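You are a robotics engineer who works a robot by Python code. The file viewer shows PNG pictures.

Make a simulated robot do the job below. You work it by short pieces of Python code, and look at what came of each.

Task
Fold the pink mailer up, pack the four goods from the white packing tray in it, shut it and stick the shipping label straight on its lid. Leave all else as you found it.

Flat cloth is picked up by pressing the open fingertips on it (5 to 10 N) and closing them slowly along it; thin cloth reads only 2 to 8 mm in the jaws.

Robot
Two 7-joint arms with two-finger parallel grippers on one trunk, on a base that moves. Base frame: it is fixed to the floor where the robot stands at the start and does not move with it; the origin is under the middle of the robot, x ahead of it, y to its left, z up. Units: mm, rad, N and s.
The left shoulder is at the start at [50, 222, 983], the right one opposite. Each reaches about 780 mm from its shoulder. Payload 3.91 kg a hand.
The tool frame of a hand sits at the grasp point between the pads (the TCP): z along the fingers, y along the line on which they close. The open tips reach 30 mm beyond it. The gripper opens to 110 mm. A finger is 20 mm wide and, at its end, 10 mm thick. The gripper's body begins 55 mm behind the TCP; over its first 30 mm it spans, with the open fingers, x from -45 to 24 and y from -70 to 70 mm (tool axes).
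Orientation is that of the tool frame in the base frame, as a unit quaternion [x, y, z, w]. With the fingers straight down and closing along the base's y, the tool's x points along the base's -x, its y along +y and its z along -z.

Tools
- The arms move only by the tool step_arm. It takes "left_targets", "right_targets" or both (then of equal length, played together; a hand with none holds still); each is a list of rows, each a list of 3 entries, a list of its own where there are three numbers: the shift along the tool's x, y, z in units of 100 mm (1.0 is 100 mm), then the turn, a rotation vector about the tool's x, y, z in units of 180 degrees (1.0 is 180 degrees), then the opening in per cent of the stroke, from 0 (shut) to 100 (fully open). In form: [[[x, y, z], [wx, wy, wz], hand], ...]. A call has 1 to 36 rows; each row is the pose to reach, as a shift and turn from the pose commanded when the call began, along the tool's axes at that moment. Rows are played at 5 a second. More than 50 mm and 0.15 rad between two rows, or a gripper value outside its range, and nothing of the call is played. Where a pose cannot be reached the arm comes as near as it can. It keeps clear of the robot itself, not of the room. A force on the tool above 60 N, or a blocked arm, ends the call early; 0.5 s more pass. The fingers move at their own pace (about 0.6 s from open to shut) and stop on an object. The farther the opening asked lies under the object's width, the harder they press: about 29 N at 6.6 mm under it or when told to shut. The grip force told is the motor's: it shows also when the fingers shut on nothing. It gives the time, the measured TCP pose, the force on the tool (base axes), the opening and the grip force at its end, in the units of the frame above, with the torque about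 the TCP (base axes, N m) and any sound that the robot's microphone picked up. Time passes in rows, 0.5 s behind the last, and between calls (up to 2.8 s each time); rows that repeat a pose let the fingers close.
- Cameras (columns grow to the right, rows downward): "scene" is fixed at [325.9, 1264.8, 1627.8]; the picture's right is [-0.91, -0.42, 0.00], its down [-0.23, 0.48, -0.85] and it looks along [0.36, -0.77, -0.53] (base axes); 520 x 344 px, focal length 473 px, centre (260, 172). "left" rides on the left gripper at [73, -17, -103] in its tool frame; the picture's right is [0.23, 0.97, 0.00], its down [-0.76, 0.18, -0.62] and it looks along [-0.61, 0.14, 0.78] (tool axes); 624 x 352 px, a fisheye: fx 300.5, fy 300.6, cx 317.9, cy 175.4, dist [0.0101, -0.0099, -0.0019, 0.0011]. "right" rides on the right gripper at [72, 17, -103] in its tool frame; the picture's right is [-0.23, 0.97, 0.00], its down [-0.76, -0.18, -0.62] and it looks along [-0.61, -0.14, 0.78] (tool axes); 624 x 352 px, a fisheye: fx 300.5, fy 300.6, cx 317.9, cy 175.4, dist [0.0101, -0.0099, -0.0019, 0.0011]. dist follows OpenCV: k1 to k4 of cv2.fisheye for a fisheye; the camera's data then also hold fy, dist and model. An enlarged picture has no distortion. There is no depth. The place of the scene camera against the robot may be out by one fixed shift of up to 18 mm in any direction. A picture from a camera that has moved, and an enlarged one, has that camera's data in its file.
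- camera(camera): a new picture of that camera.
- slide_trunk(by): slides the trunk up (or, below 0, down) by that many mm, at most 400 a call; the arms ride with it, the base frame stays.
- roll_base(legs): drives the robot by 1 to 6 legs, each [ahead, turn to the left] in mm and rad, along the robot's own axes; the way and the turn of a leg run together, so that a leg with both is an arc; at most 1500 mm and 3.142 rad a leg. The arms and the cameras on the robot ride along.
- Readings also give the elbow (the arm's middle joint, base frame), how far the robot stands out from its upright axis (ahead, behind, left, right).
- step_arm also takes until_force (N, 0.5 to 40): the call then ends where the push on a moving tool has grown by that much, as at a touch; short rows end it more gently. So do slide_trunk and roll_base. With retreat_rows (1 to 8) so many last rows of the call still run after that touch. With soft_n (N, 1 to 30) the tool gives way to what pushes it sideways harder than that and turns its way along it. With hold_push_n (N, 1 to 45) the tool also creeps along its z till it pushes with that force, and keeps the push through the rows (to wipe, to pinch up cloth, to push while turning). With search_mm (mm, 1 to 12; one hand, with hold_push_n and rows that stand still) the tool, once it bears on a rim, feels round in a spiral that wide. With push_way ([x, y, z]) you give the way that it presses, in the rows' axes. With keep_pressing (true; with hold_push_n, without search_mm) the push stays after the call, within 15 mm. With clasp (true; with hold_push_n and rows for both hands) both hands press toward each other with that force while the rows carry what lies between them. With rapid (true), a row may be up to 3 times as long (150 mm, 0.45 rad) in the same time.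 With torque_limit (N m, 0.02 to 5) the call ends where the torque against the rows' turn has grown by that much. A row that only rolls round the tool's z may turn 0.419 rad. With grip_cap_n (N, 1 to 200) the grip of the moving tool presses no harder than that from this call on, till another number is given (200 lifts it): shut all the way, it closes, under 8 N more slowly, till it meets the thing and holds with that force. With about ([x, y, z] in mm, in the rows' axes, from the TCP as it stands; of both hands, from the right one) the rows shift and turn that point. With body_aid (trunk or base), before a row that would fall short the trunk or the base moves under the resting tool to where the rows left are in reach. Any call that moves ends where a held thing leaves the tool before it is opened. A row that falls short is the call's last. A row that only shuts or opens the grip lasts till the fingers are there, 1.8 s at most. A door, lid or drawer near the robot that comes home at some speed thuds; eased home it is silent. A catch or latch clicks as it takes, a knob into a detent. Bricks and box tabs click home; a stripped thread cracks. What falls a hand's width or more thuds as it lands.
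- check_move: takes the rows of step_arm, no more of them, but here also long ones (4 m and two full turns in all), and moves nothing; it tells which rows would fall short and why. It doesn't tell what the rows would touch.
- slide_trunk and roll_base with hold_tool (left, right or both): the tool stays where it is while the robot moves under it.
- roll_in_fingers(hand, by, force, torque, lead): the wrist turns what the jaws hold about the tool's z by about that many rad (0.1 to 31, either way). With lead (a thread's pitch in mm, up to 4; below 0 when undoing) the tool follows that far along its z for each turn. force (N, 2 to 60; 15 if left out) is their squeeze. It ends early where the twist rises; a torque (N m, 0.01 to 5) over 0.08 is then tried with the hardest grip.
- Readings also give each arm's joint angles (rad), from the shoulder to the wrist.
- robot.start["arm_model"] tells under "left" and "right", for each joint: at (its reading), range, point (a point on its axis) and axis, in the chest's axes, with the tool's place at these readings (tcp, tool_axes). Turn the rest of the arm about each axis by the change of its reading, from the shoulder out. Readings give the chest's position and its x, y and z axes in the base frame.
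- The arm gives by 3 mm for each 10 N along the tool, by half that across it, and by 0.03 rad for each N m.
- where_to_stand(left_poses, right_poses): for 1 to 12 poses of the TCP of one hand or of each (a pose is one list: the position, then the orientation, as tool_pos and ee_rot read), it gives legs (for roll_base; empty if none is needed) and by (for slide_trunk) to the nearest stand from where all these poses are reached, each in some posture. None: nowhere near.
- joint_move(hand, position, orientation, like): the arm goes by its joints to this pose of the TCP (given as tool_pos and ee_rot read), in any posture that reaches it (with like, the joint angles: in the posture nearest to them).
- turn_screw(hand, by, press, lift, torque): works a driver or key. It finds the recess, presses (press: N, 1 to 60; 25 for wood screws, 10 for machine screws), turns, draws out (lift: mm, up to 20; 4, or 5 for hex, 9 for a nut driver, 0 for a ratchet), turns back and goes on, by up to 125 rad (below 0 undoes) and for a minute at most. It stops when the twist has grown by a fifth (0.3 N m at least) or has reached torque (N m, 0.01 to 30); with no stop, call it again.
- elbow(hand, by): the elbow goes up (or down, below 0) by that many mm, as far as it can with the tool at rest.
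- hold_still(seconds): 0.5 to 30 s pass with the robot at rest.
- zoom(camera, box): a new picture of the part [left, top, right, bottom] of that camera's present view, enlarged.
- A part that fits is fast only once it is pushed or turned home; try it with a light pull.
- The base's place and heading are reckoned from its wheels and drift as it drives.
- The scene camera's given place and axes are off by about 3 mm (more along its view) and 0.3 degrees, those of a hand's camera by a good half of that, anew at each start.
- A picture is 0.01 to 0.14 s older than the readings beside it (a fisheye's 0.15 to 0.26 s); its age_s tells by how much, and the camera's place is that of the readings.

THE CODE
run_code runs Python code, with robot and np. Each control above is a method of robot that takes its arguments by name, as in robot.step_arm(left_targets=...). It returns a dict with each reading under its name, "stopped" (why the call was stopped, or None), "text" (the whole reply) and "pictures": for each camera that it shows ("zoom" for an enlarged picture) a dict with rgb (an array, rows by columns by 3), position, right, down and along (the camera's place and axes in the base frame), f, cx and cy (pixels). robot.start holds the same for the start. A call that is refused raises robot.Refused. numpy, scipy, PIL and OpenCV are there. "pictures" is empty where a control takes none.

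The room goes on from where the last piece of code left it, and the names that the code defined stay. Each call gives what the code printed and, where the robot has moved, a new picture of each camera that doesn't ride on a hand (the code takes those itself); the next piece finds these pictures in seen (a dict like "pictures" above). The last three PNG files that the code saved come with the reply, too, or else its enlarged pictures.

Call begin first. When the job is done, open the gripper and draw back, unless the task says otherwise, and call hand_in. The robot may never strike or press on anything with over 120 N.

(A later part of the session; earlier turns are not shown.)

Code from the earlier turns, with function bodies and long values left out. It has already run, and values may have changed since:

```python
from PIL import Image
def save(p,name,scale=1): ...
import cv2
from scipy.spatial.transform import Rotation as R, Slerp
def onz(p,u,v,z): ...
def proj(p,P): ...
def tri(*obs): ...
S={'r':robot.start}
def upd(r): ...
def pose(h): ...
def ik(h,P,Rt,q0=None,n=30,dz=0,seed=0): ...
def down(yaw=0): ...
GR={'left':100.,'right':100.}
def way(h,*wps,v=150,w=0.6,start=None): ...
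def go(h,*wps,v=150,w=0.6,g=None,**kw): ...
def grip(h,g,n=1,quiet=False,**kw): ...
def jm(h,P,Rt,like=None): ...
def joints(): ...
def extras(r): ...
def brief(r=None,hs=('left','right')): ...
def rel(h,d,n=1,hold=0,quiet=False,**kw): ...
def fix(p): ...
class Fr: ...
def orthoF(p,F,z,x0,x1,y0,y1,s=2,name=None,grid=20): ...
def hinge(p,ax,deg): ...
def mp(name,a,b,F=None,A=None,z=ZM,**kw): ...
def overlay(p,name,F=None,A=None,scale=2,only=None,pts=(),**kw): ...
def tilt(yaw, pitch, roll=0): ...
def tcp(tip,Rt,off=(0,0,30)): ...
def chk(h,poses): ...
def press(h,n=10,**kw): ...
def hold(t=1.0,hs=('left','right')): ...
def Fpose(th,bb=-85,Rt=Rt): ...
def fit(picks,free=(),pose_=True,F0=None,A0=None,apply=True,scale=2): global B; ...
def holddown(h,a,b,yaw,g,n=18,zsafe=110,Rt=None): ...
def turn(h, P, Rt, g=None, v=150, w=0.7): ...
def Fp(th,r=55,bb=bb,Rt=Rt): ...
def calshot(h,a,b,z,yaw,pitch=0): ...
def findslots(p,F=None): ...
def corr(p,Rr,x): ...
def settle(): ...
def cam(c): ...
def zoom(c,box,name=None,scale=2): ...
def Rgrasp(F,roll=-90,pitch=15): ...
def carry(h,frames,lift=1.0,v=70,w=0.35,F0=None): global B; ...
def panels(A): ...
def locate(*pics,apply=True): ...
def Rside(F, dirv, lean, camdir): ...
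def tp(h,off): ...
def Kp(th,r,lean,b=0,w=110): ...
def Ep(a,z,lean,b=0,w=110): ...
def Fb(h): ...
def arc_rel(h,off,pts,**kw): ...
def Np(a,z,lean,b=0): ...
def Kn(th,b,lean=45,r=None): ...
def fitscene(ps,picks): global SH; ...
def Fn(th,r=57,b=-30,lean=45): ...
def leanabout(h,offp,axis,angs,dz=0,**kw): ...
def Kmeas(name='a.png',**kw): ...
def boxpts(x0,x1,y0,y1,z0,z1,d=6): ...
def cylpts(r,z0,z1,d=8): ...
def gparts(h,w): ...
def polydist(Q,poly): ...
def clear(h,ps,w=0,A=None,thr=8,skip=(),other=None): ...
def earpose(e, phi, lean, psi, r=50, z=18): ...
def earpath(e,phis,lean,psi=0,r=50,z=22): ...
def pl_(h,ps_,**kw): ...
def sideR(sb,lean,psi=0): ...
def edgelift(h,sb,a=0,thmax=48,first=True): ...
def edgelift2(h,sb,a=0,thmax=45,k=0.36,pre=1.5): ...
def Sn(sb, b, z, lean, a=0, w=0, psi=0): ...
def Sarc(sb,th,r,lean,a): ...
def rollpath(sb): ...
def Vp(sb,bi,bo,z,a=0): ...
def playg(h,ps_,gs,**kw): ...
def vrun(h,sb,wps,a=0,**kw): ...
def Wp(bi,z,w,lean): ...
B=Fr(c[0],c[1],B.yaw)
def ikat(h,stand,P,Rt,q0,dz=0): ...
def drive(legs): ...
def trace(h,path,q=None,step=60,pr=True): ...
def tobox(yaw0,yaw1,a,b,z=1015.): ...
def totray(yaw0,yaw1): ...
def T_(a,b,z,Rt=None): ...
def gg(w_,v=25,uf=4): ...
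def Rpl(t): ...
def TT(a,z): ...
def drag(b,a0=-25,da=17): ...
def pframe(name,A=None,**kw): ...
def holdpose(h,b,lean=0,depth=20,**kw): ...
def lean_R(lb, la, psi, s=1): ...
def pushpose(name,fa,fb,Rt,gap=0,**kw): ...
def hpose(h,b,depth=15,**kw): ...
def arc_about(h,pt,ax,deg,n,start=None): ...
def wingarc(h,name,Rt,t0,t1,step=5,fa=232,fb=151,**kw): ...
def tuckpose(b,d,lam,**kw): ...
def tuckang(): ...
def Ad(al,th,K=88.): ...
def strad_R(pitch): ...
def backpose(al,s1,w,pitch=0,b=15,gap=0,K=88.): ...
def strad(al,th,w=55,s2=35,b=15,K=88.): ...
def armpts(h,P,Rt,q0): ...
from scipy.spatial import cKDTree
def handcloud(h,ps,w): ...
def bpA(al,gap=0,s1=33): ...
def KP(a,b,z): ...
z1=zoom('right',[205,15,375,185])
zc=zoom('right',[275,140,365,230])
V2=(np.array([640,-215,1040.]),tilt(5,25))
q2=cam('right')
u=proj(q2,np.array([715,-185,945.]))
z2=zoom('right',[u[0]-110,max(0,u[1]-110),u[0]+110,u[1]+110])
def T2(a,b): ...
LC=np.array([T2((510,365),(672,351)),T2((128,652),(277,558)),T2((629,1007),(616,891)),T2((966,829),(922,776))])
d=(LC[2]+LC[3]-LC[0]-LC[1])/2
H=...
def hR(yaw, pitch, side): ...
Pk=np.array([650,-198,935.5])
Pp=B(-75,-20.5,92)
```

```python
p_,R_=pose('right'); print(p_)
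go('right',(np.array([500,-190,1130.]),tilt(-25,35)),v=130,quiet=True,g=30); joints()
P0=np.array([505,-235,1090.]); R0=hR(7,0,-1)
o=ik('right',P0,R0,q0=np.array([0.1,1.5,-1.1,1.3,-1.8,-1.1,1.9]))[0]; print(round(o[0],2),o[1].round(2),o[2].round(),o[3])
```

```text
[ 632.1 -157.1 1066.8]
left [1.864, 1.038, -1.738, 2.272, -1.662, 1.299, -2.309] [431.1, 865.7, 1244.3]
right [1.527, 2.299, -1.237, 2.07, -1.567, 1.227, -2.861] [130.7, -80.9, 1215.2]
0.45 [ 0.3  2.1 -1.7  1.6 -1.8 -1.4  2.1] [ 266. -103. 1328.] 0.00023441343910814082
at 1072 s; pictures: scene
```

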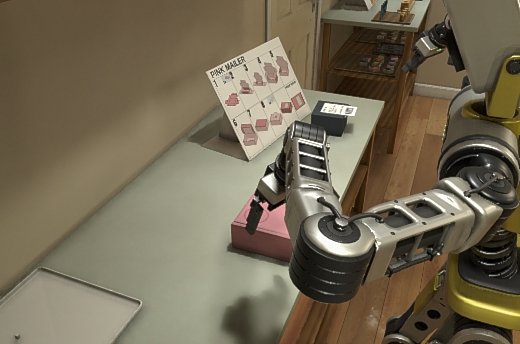

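```python
jm('right',P0,R0,like=o[1])
zL=937.5
C=np.array([onz(z1,u/2,v/2,zL) for u,v in ((510,365),(128,652),(629,1007),(966,829))]); fm=(C[0]+C[1])/2; d=(C[2]+C[3])/2-fm; ly=np.degrees(np.arctan2(d[1],d[0])); print(fm,ly)
LF=Fr(fm[0],fm[1],ly); print(LF.o)
Rl=hR(ly,0,-1); ex=Rl.apply([0,0,1])
pre=(tcp(fm-45*ex,Rl),Rl); mid=(pre[0]+[-20,0,70],Rl)
chk('right',[mid,pre,(tcp(fm+16*ex,Rl),Rl)])
hc=handcloud('right',(tcp(fm+16*ex,Rl),Rl),30); lo=hc[hc[:,2]<880]; print(lo.min(0),lo.max(0))
```

```text
t=1078
 l p=[ 623.1  580.5 1062.5] z=[0.32, -0.13, -0.94] y=[0.37, 0.93, -0.0] F=[-0.3  0.1  0.1] T=[0.0, 0.01, -0.02] w=109.9 g=0
 r p=[ 504.5 -235.5 1089. ] z=[0.99, 0.12, 0.0] y=[-0.0, 0.0, -1.0] F=[ 0.6 -0.5  0.3] T=[0.0, 0.02, -0.03] w=33.0 g=0
[0.337, 2.11, -1.712, 1.593, -1.806, -1.456, 2.101] [263.3, -102.1, 1325.3]
[ 664.9 -196.8  937.5] 7.333087329254018
[ 664.9 -196.8  860.5]
every row is in reach
[ 533.4 -237.   867.5] [ 599.5 -177.8  879.5]
at 1078 s; pictures: scene
```

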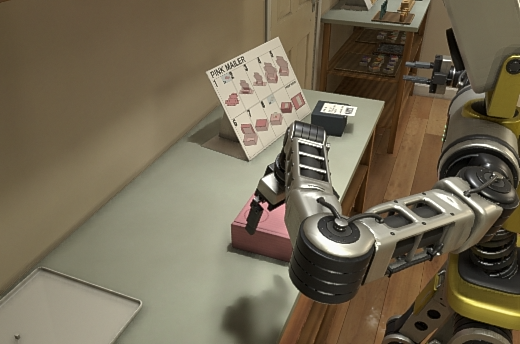

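```python
go('right',mid,pre,v=100,quiet=True); go('right',pre,v=30,quiet=True); brief(); joints()
q3=cam('right'); save(q3,'r.png',2)
u=proj(q3,fm+20*ex); print(u)
z3=zoom('right',[u[0]-75,u[1]-75,u[0]+75,u[1]+75])
im=cv2.resize(z3['rgb'],None,fx=2,fy=2,interpolation=cv2.INTER_CUBIC)
for c in C:
    uu=proj(z3,c)*2; cv2.drawMarker(im,(int(uu[0]),int(uu[1])),(255,0,0),cv2.MARKER_CROSS,14,1); print(uu)
Image.fromarray(im).save('z3.png')
```

```text
t=1081
 l p=[ 623.1  580.6 1062.5] z=[0.32, -0.13, -0.94] y=[0.37, 0.93, -0.0] F=[ 0.3 -0.3 -1. ] T=[-0.01, -0.01, 0.02] w=109.9 g=0
 r p=[ 591.  -205.3  938.3] z=[0.99, 0.12, -0.0] y=[-0.0, -0.01, -1.0] F=[ 0.6 -0.6  0.9] T=[0.0, -0.02, 0.01] w=33.0 g=0
left [1.857, 1.038, -1.733, 2.272, -1.663, 1.3, -2.309] [433.6, 861.2, 1247.5]
right [0.339, 1.628, -1.609, 1.342, -1.737, -1.304, 1.881] [317.5, -132.0, 1201.0]
[316.8  83.5]
[ 713.8 1142.8]
[508.4 294.3]
[547.2  69. ]
[684.3 694.9]
at 1081 s; pictures: scene, r.png, z3.png
```

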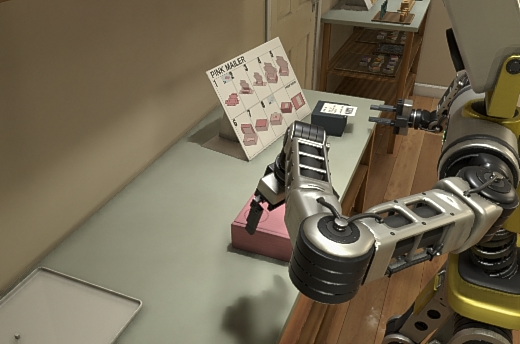

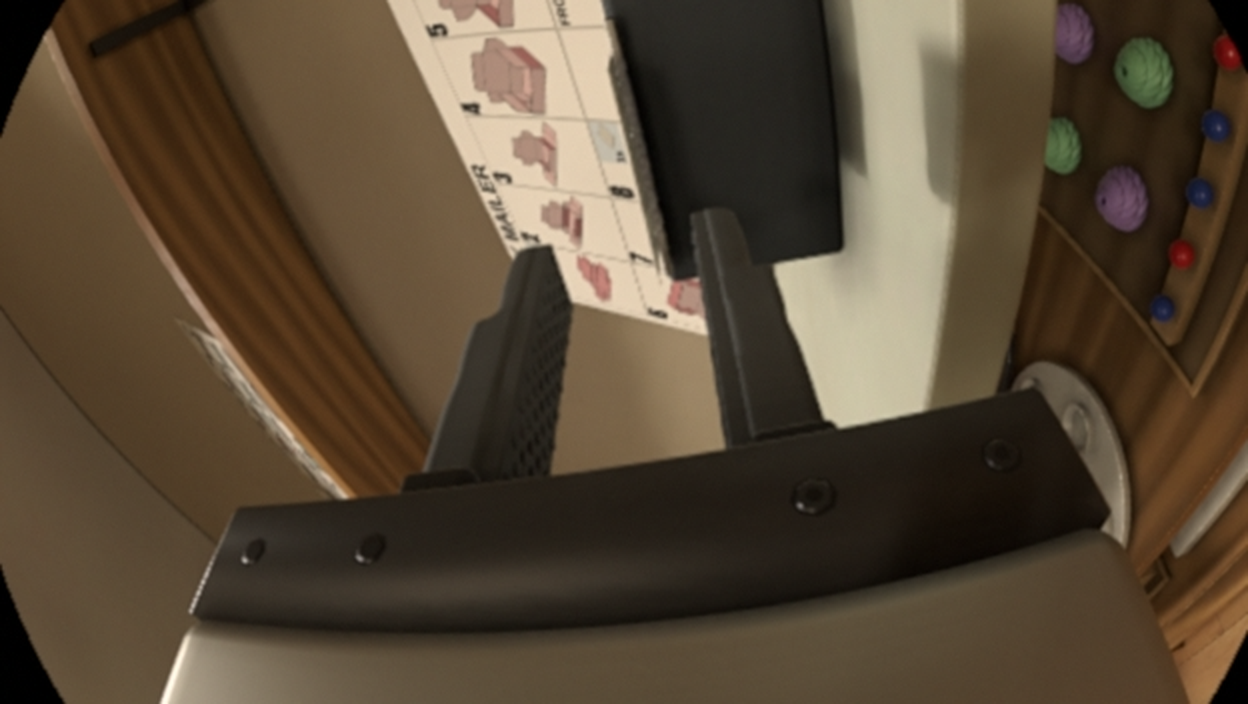

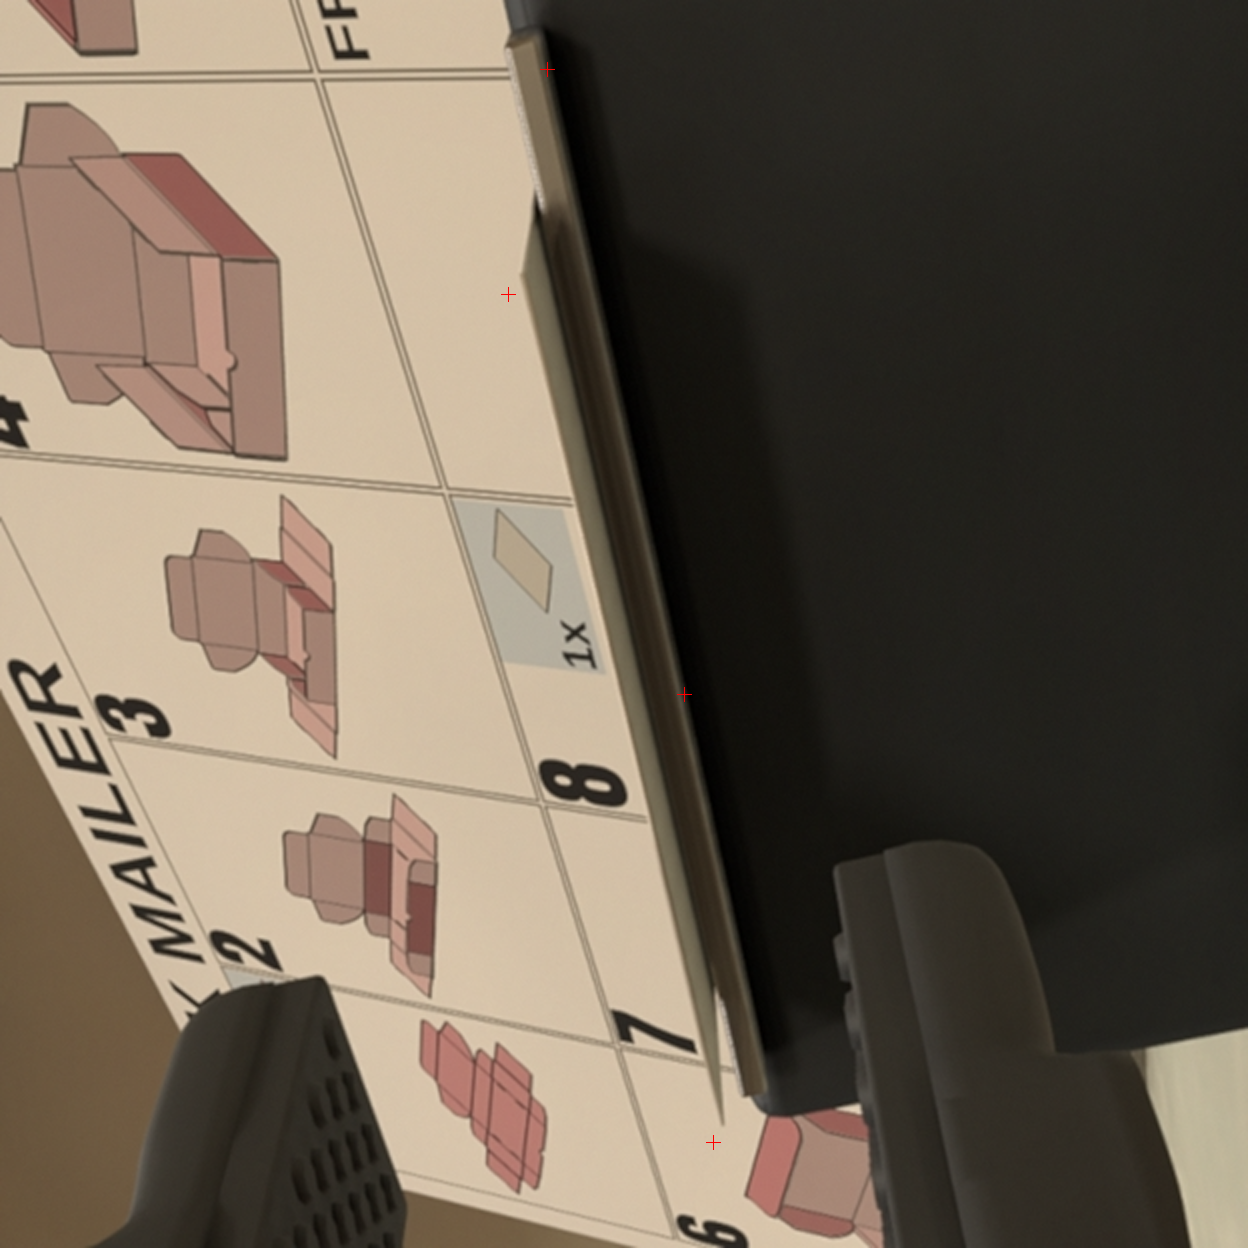

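```python
A0,e=tri((z1,255,182.5),(z2,336,175.5),(z3,362,562.5)); print(A0,e)
A1,e=tri((z1,64,326),(z2,138.5,279),(z3,260.5,137)); print(A1,e,np.linalg.norm(A1-A0))
fm=(A0+A1)/2; print(fm,np.degrees(np.arctan2((A0-A1)[1],(A0-A1)[0]))-90)
b1,e=tri((z1,105,385),(z2,159.5,331),(z3,253.5,23)); print('bar',b1,(b1-fm)@ex)
go('right',(tcp(fm-15*ex,Rl),Rl),v=50,quiet=True,g=20)
r=go('right',(tcp(fm+15*ex,Rl),Rl),v=15,until_force=3,quiet=True); p_,R_=pose('right'); print(r['stopped'],Fb('right'),R_.inv().apply(fm-p_),(R_.inv()*Rl).as_rotvec(degrees=True))
q=cam('right'); save(q,'r.png',2)
ps=zoom('scene',[305,85,395,150],'s.png')
```

```text
[ 661.1 -159.3  936.1] [0.4726608526445291, 0.6241844497227049, 0.46939384582939525]
[ 671.  -235.   936.2] [0.6147671703613367, 0.8890607171201645, 0.3796037452621941] 76.3327405969285
[ 666.  -197.2  936.2] 7.421501646674841
bar [ 696.3 -243.2  934.8] 24.094385719780192
None [0.1 0.7 0.5] [ 0.9 -0.4 14.7] [-0.2 -0.2  0. ]
at 1085 s; pictures: scene, r.png, s.png
```

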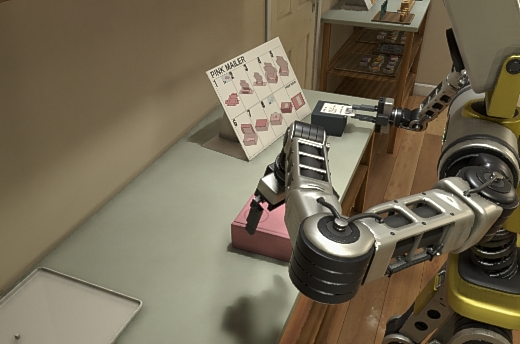

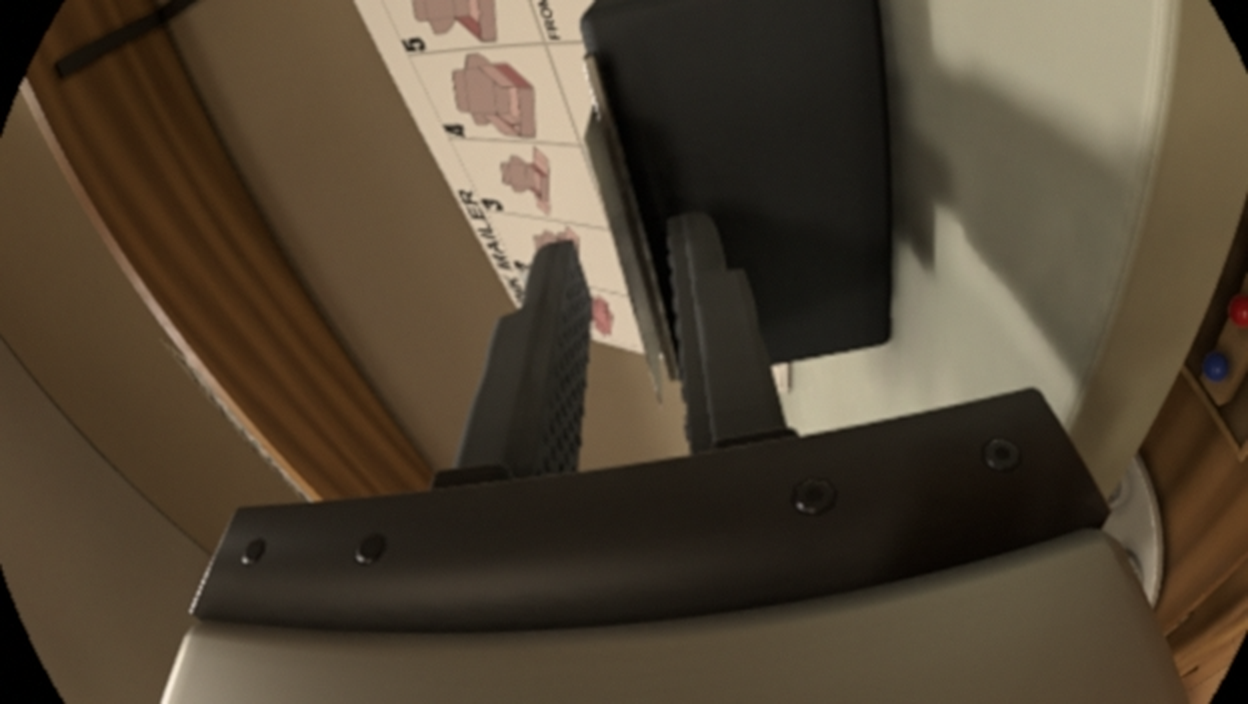

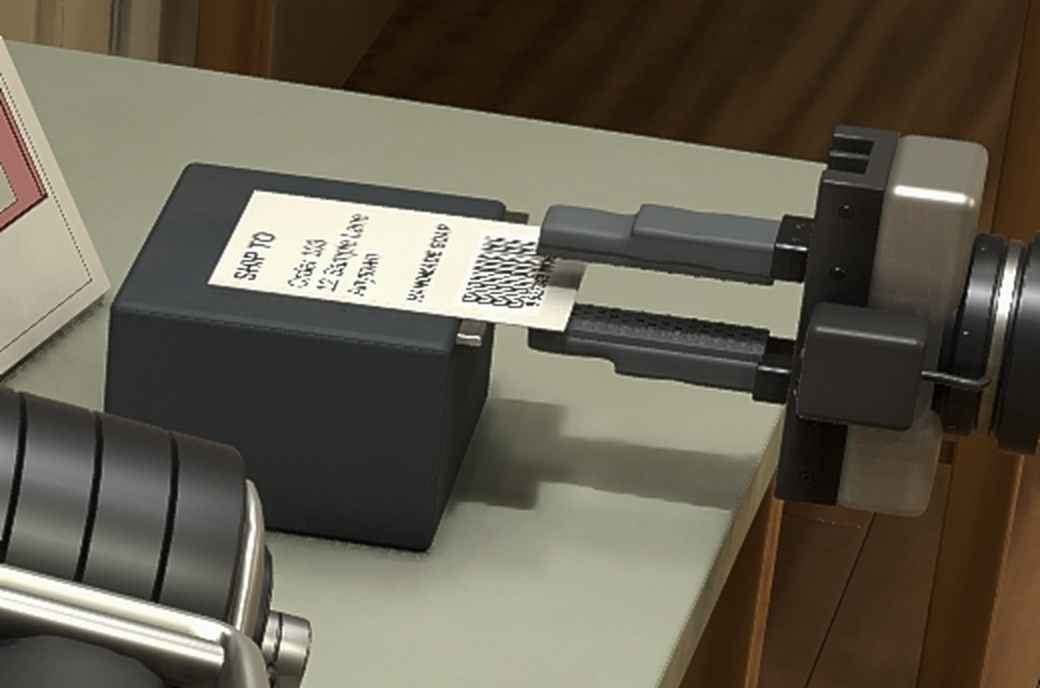

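```python
grip('right',0,n=3,quiet=True); print(Fb('right'),S['r']['right_grip_width'],S['r']['right_gripper_force'])
pg,Rg=pose('right'); LT_tool=np.array([Rg.inv().apply(c-pg) for c in (A0,A1,A1+114*ex,A0+114*ex)]); print(LT_tool.round(1))
r=go('right',(pg-8*ex+[0,0,4],Rl),v=6,until_force=6,quiet=True); print(r['stopped'],r['right_contact_force'],r['right_wrist_torque'],(pose('right')[0]-pg).round(1))
q=cam('right'); save(q,'r.png',2)
ps=zoom('scene',[305,85,395,150],'s.png')
```

```text
[-0.9 -1.   0. ] 0.1 27.2
[[-37.2  -0.8  14.8]
 [ 39.1  -0.3  14.9]
 [ 39.    0.3 128.9]
 [-37.3  -0.2 128.8]]
None [0.0, -0.6, -0.1] [0.03, 0.02, -0.01] [-7.9 -2.3  3.5]
at 1089 s; pictures: scene, r.png, s.png
```

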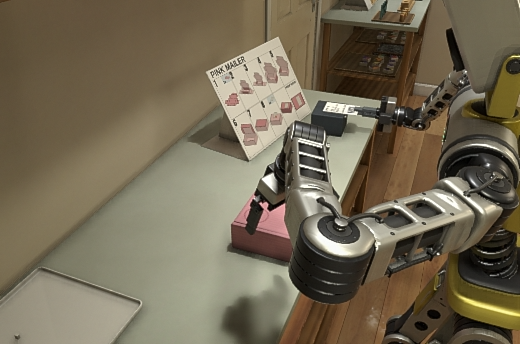

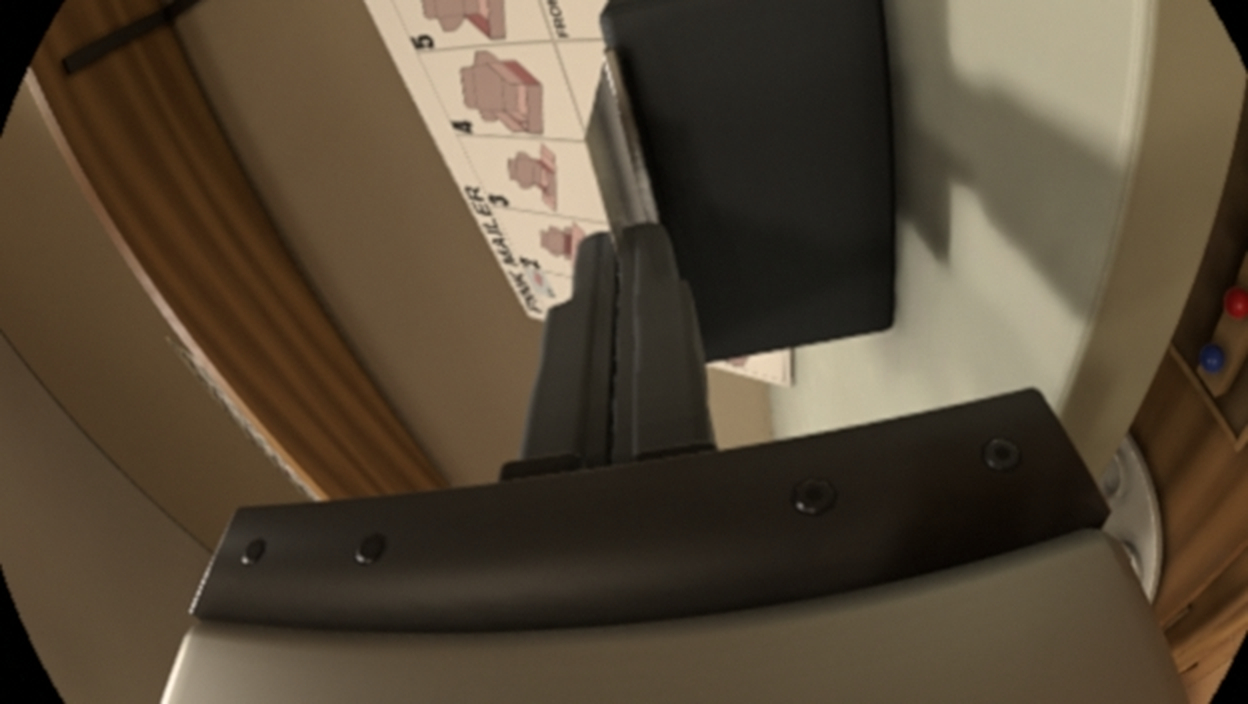

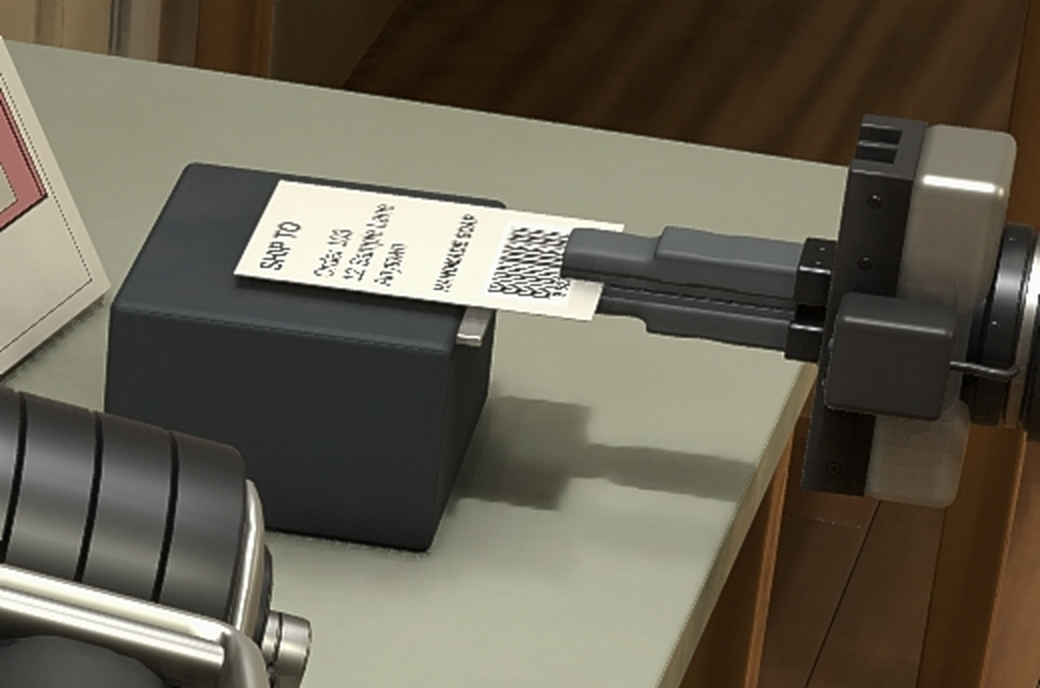

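```python
go('right',(pg-25*ex+[0,0,70],Rl),v=70,quiet=True)
LFAR=np.array([0.9,0,128.8]); LNEAR=np.array([0.9,0,14.8])
def labpose(pitch,hfar,a_far=57,b=-20.5,dyaw=0):
    Rt=hR(B.yaw+dyaw,pitch,-1); return (B(a_far,b,73.0+hfar)-Rt.apply(LFAR),Rt)
pth=[(np.array([625,0,1020.]),hR(6,0,-1)),(np.array([625,200,1015.]),hR(5,2,-1)),labpose(8,45)]
print(B.inv(labpose(8,0)[0]))
for w_ in way('right',*pth): 
    c=clear('right',w_,0,thr=15,other=('left',pose('left'),110))
    if c: print(B.inv(w_[0]).round(),c)
print(clear('right',labpose(8,0),0,thr=15))
chk('right',way('right',*pth,v=200)+[labpose(8,0),labpose(7,-3)]); trace('right',pth+[labpose(8,0)])
```

```text
[-70.5 -19.6  90.9]
{'f1/F': 2, 'f1/L': 1, 'f1/T': 2, 'f2/L': 14}
every row is in reach
[ 625.    0. 1020.] margin 0.27 err 0.0 [ 0.2  1.8 -1.3  2.2 -1.3 -1.1  1.1] [ 310. -128. 1256.]
[ 625.  200. 1015.] margin 0.02 err 0.0 [-0.1  1.  -0.8  2.5 -0.9 -1.1 -0.1] [ 309.  -76. 1025.]
[626. 372. 996.] margin 0.3 err 0.0 [ 0.   0.2 -1.   2.2 -1.1 -1.2 -0.6] [319. 125. 906.]
[626. 372. 951.] margin 0.41 err 0.0 [-0.   0.2 -1.   2.1 -1.1 -1.1 -0.4] [312. 111. 908.]
at 1090 s; pictures: scene
```

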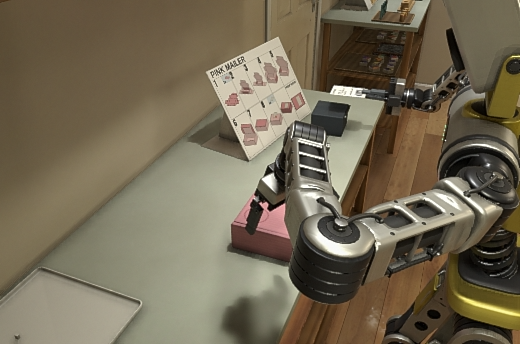

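```python
pth=[(np.array([655,0,1015.]),hR(6,0,-1)),(np.array([660,200,1010.]),hR(5,2,-1)),labpose(9,45)]
chk('right',way('right',*pth,v=100))
go('right',*pth[:2],v=100,quiet=True); joints()
go('right',pth[2],v=80,quiet=True); go('right',pth[2],v=30,quiet=True); joints(); brief()
VL2=(B(-5,105,225),tilt(B.yaw-12,5)); chk('left',[VL2]); print(clear('left',VL2,110,other=('right',pose('right'),0)))
go('left',VL2,v=100,quiet=True)
pl=cam('left'); save(pl,'l.png',2)
```

```text
every row is in reach
left [1.859, 1.038, -1.733, 2.272, -1.662, 1.302, -2.309] [433.6, 861.2, 1247.5]
right [0.595, 1.11, -1.403, 2.403, -0.831, -1.281, 0.162] [402.1, -88.7, 1080.0]
left [1.861, 1.038, -1.731, 2.272, -1.66, 1.302, -2.309] [433.6, 861.2, 1247.5]
right [0.586, 0.38, -1.471, 2.232, -0.789, -1.689, -0.264] [469.7, 81.1, 963.0]
t=1098
 l p=[ 623.1  580.6 1062.5] z=[0.32, -0.13, -0.94] y=[0.37, 0.93, -0.0] F=[ 0.1  0.7 -0.2] T=[0.03, 0.01, 0.01] w=109.9 g=0
 r p=[625.9 371.6 998.5] z=[0.99, 0.06, -0.16] y=[-0.16, -0.01, -0.99] F=[-1.   0.  -0.1] T=[-0.02, 0.01, -0.01] w=0.1 g=28
every row is in reach
{}
at 1101 s; pictures: scene, l.png
```

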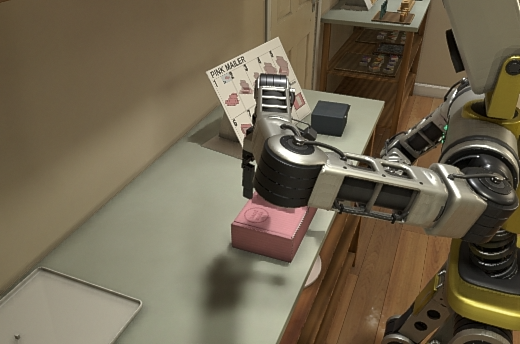

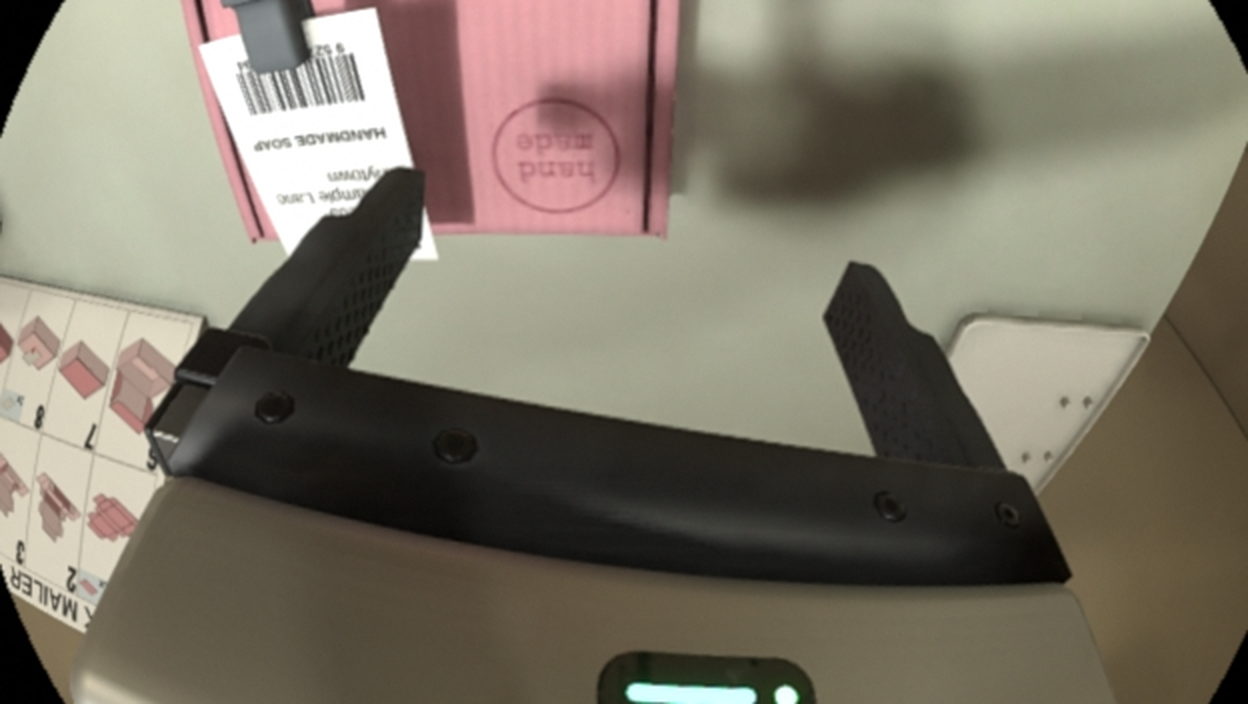

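```python
go('right',labpose(9,12),v=40,quiet=True); go('right',labpose(9,12),v=20,quiet=True)
VL3=(B(-35,-20,205),down(B.yaw-8)); print(clear('left',VL3,110,other=('right',pose('right'),0))); chk('left',[VL3])
for w_ in way('left',VL3): 
    c=clear('left',w_,110,other=('right',pose('right'),0))
    if c: print(c)
go('left',VL3,v=100,quiet=True); joints()
pl=cam('left'); save(pl,'l.png',2)
u=proj(pl,B(0,0,73)); print(u)
zl=zoom('left',[u[0]-165,0,u[0]+165,330]); 
orthoF(zl,B,73,-100,100,-130,130,s=5,name='o.png')
```

```text
{}
every row is in reach
left [1.808, 0.15, -1.684, 1.539, -1.335, 1.501, -1.904] [569.3, 651.4, 1271.0]
right [0.557, 0.405, -1.517, 2.152, -0.833, -1.632, -0.164] [457.9, 73.7, 962.3]
[339.8 102.3]
at 1105 s; pictures: scene, l.png, o.png
```

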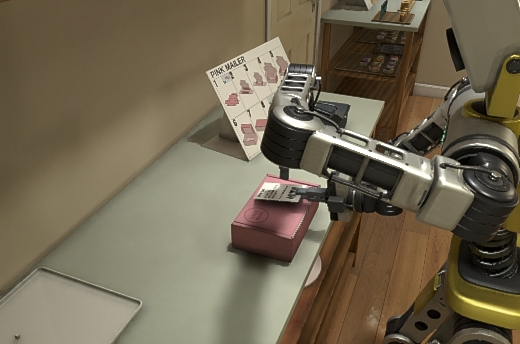

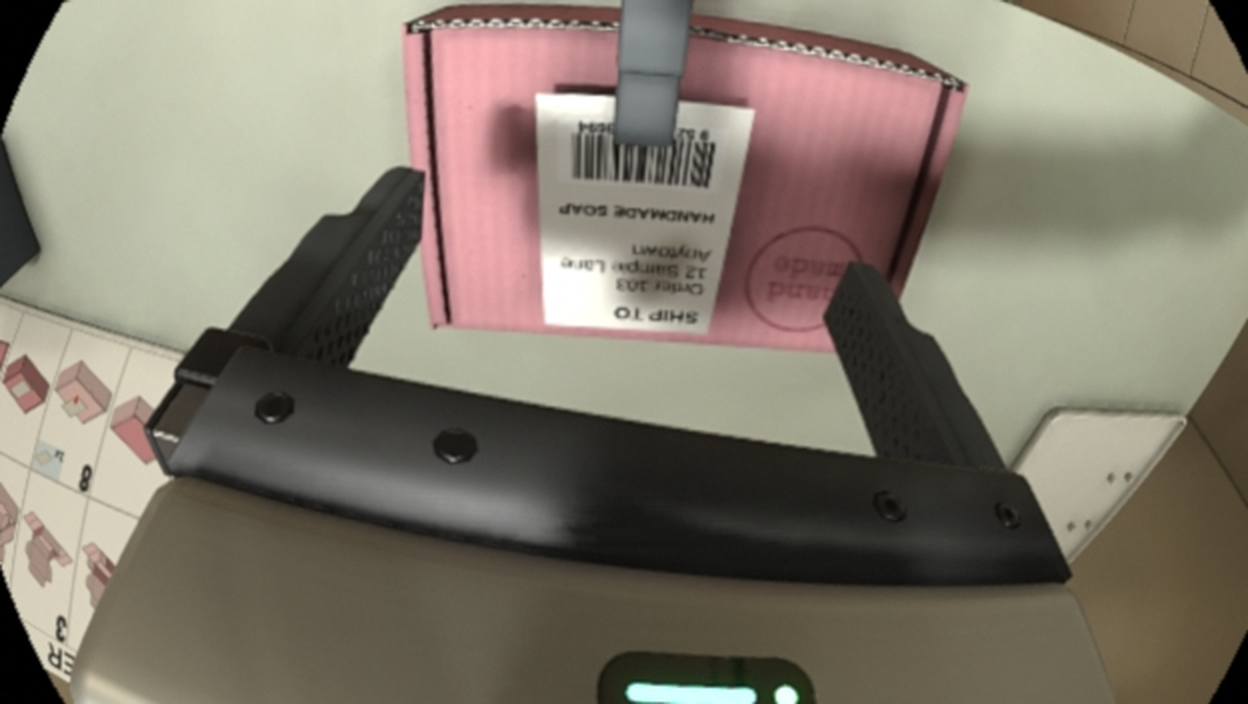

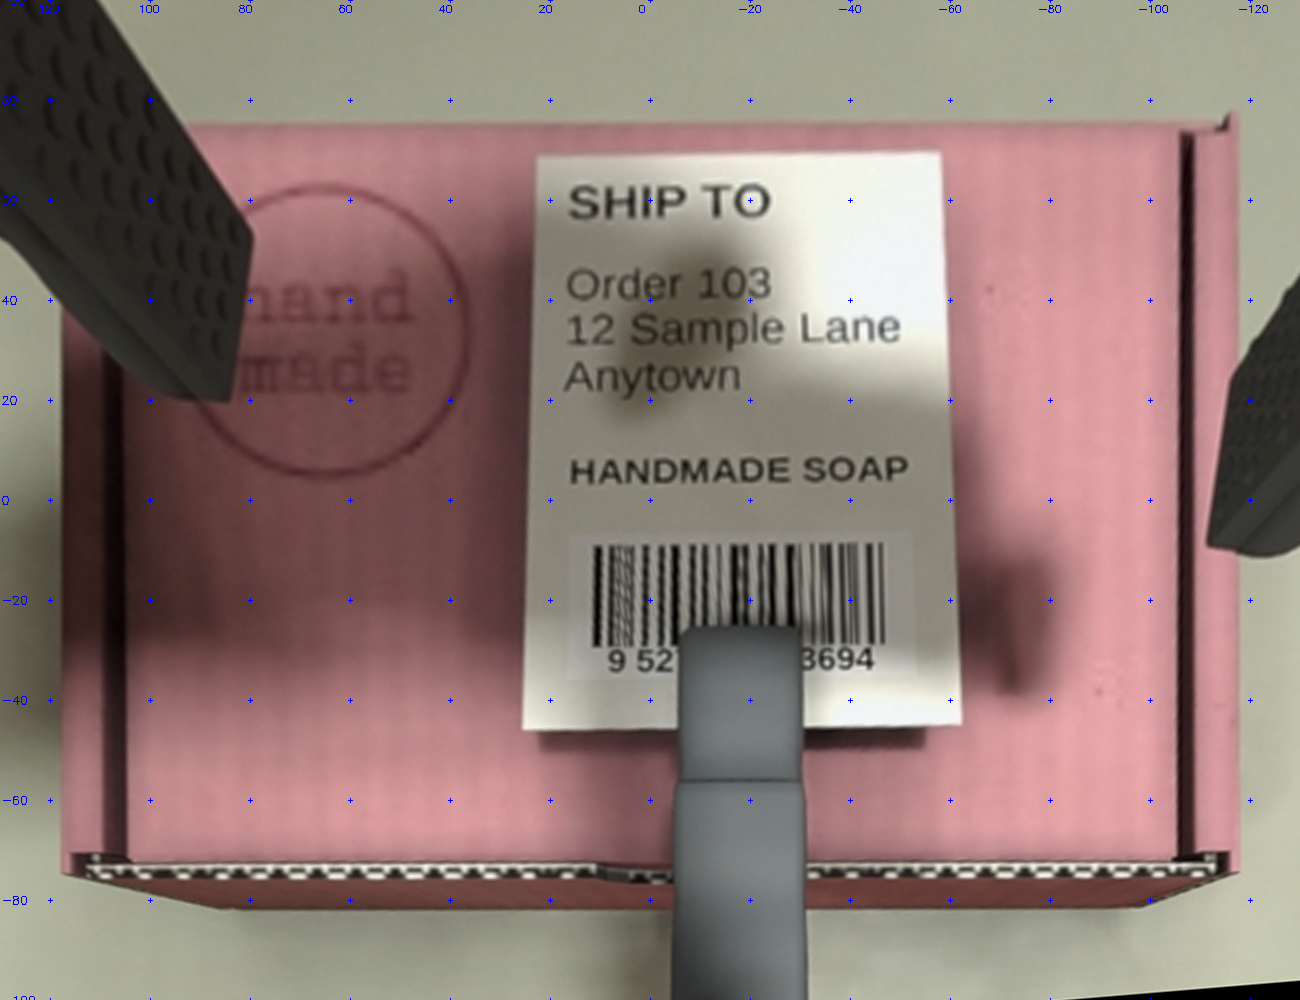

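```python
cc=B.inv(zl['position']); print(cc)
def dep(px,py,h):
    a=100-py/5; b=130-px/5; k=(cc[2]-73-h)/(cc[2]-73); return np.array([cc[0]+(a-cc[0])*k,cc[1]+(b-cc[1])*k])
hf=(cc[2]-73)*(1-76.3/80.8); hn=(cc[2]-73)*(1-76.3/87.8)
Q=np.array([dep(537,156,hf),dep(941,151,hf),dep(962,724,hn),dep(523,730,hn)]); print(hf,hn,Q.round(1))
print('model',tp('right',LFAR),tp('right',LNEAR))
Rf=down(B.yaw)
for Rt in (down(B.yaw),lean_R(15,0,0),lean_R(15,-5,20)):
    w_=(tcp(B(44,-20.5,74),Rt),Rt); o=ik('left',*w_,q0=np.array(S['r']['left_joint angles']))[0]
    print(round(o[0],2),round(o[3],2),clear('left',w_,0,skip=('f/L',),other=('right',labpose(9,0),20)))
    t=cKDTree(handcloud('right',labpose(9,0),20)); print(t.query(handcloud('left',w_,0))[0].min())
```

```text
[-107.7  -26.8  310.3]
13.21638267282896 31.08241655174048 [[ 59.   19.8]
 [ 59.9 -56.5]
 [-53.  -57.7]
 [-54.1  18.6]]
model [ 57.6 -19.3  85.7] [-54.9 -20.1 103.8]
0.44 0.0 {}
66.33530789695743
0.63 0.0 {}
64.77287474046597
0.59 0.0 {}
69.90091691159026
at 1105 s; pictures: none, as the robot has not moved
```

```python
def lab2(h,pitch=9): return labpose(pitch,h,a_far=55.2,b=-21.4,dyaw=-0.2)
def state():
    f,n=tp('right',LFAR),tp('right',LNEAR); print('far',f.round(1),'near',n.round(1),'yaw',round(np.degrees(np.arctan2(f[1]-n[1],f[0]-n[0])),2),'roll',round(np.degrees(np.arcsin(pose('right')[1].apply([1,0,0])[2])),2),Fb('right'))
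go('right',lab2(6),v=10,quiet=True); state()
go('right',lab2(2.5),v=5,quiet=True,until_force=2); state()
zl=zoom('left',[u[0]-165,0,u[0]+165,330]); orthoF(zl,B,73,-100,100,-130,130,s=5,name='o.png')
q=cam('right'); save(q,'r.png',2)
ps=zoom('scene',[250,165,330,225],'s.png')
```

```text
far [ 55.3 -23.1  79.1] near [-57.3 -22.8  97.2] yaw -0.15 roll -0.21 [-0.2  0.1 -0.9]
far [ 54.3 -21.5  76.1] near [-58.3 -21.   93.9] yaw -0.25 roll 0.31 [0.5 0.3 0.3]
at 1108 s; pictures: scene, o.png, r.png, s.png
```

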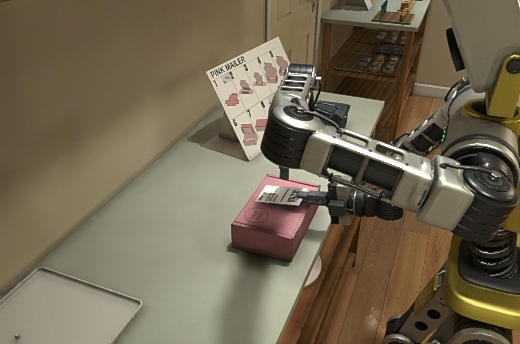

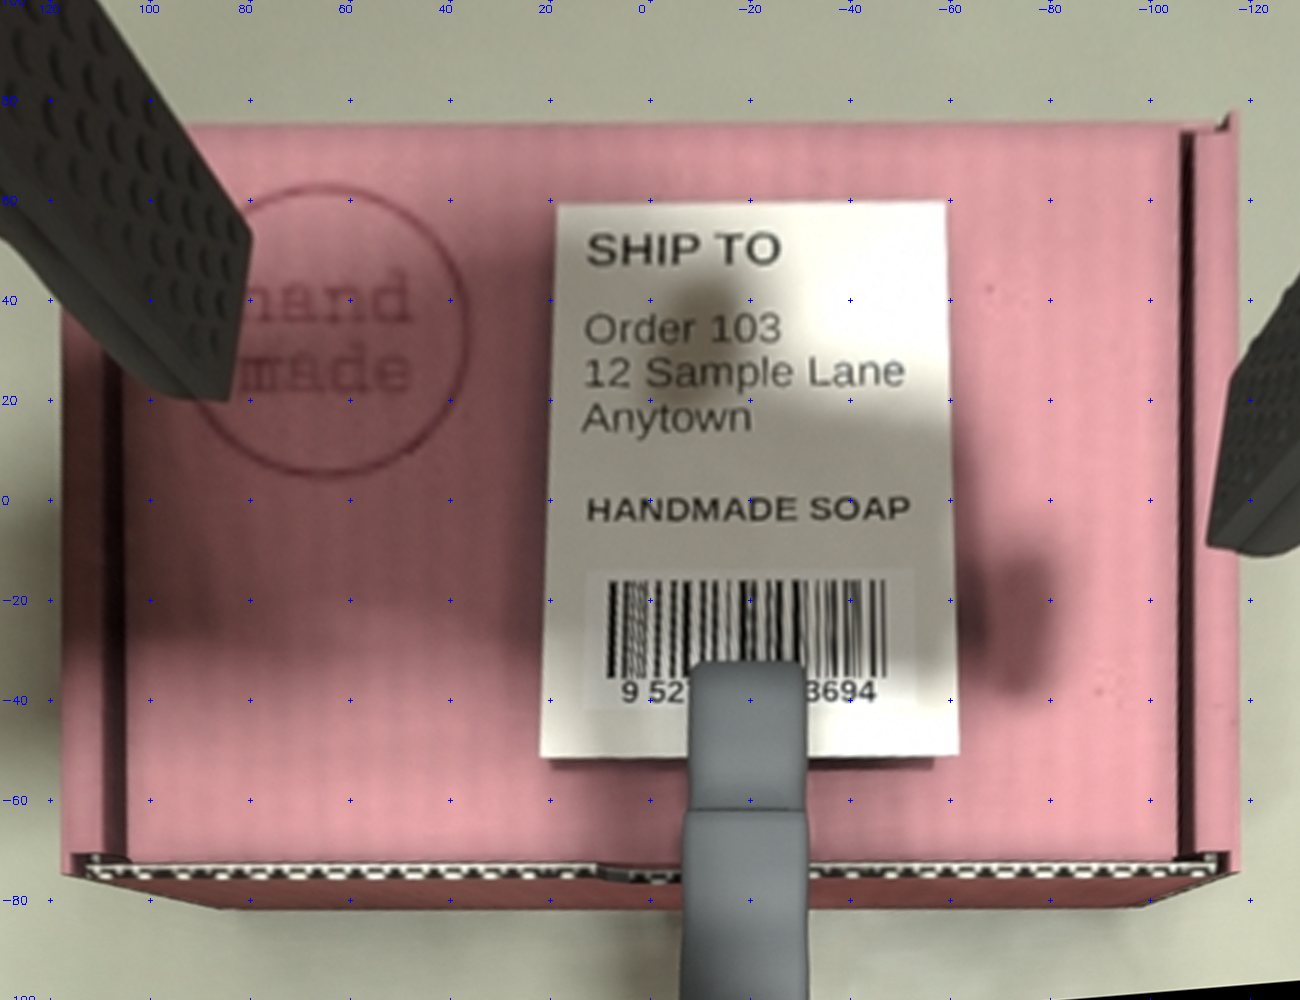

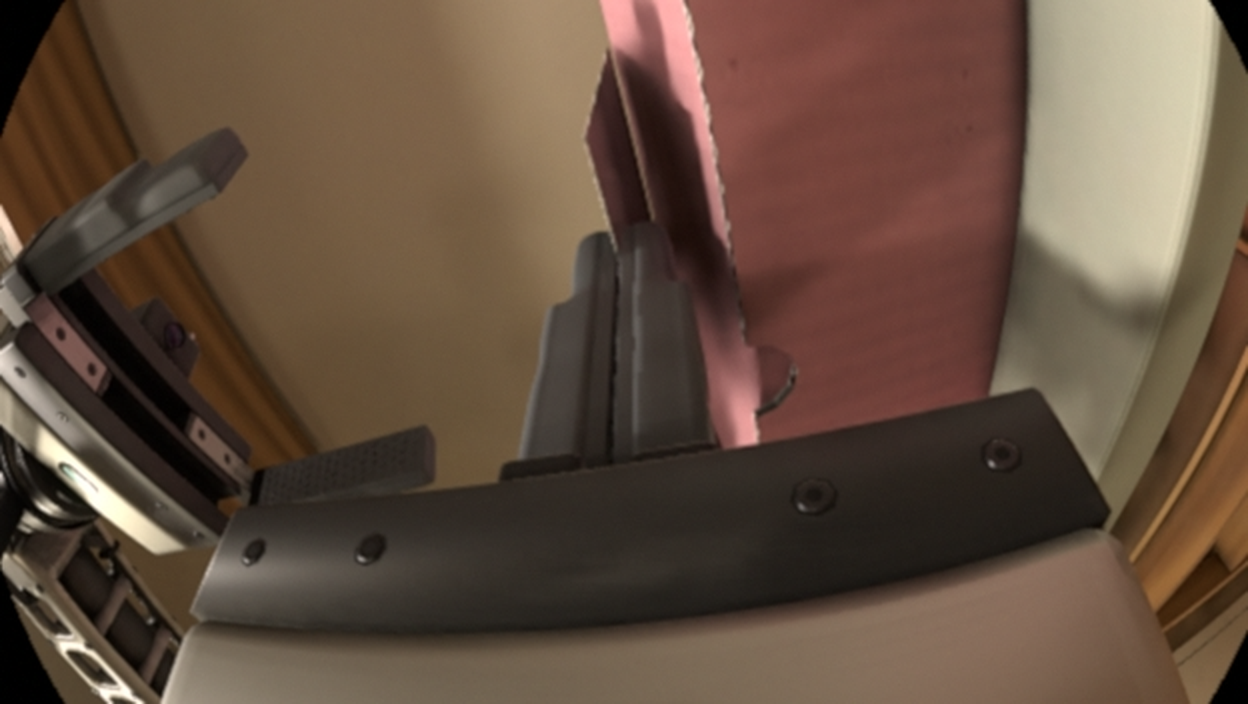

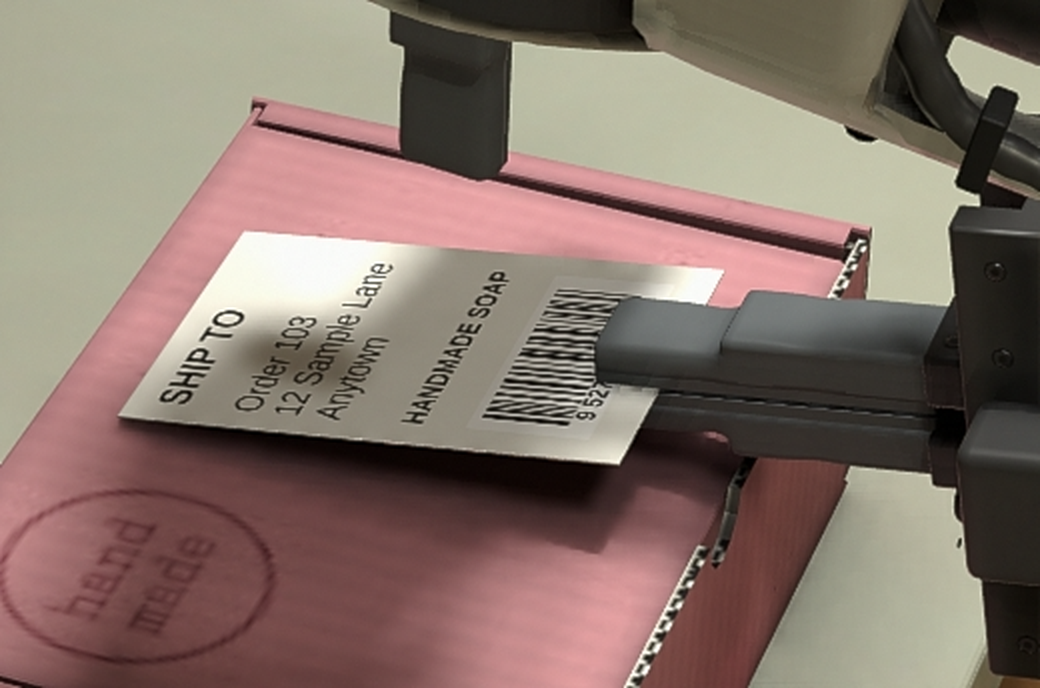

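```python
def relB(h,d,n=1,**kw):
    # step from the commanded pose, without re-referencing to the measured one
    R_=pose(h)[1]; v=R_.inv().apply(B.R.apply(d))/100
    r=upd(robot.step_arm(**{h+'_targets':[[(v*(i+1)/n).tolist(),[0,0,0],GR[h]] for i in range(n)]},**kw)); extras(r); return r
relB('right',[1.2,0,-3.4],n=6); state()
grip('right',6,n=3,quiet=True); print(S['r']['right_grip_width']); state()
z_a=zoom('left',[u[0]-165,0,u[0]+165,330]); ia=orthoF(z_a,B,73,-85,85,-75,35,s=5)
relB('right',[-5,0,0],n=5); state()
z_b=zoom('left',[u[0]-165,0,u[0]+165,330]); ib=orthoF(z_b,B,73,-85,85,-75,35,s=5)
Image.fromarray(np.hstack([ia,ib])).save('o.png')
q=cam('right'); save(q,'r.png',2)
ps=zoom('scene',[250,165,330,225],'s.png')
```

```text
far [ 55.3 -19.6  73.2] near [-57.4 -19.4  90.7] yaw -0.13 roll 0.19 [-0.2  0.2  0.8]
6.0
far [ 55.2 -19.6  73. ] near [-57.5 -19.4  90.5] yaw -0.13 roll 0.19 [-0.1  0.   0.2]
far [ 49.1 -20.7  72. ] near [-63.5 -20.5  89.5] yaw -0.13 roll 0.19 [-0.1 -0.2  0.4]
at 1113 s; pictures: scene, o.png, r.png, s.png
```

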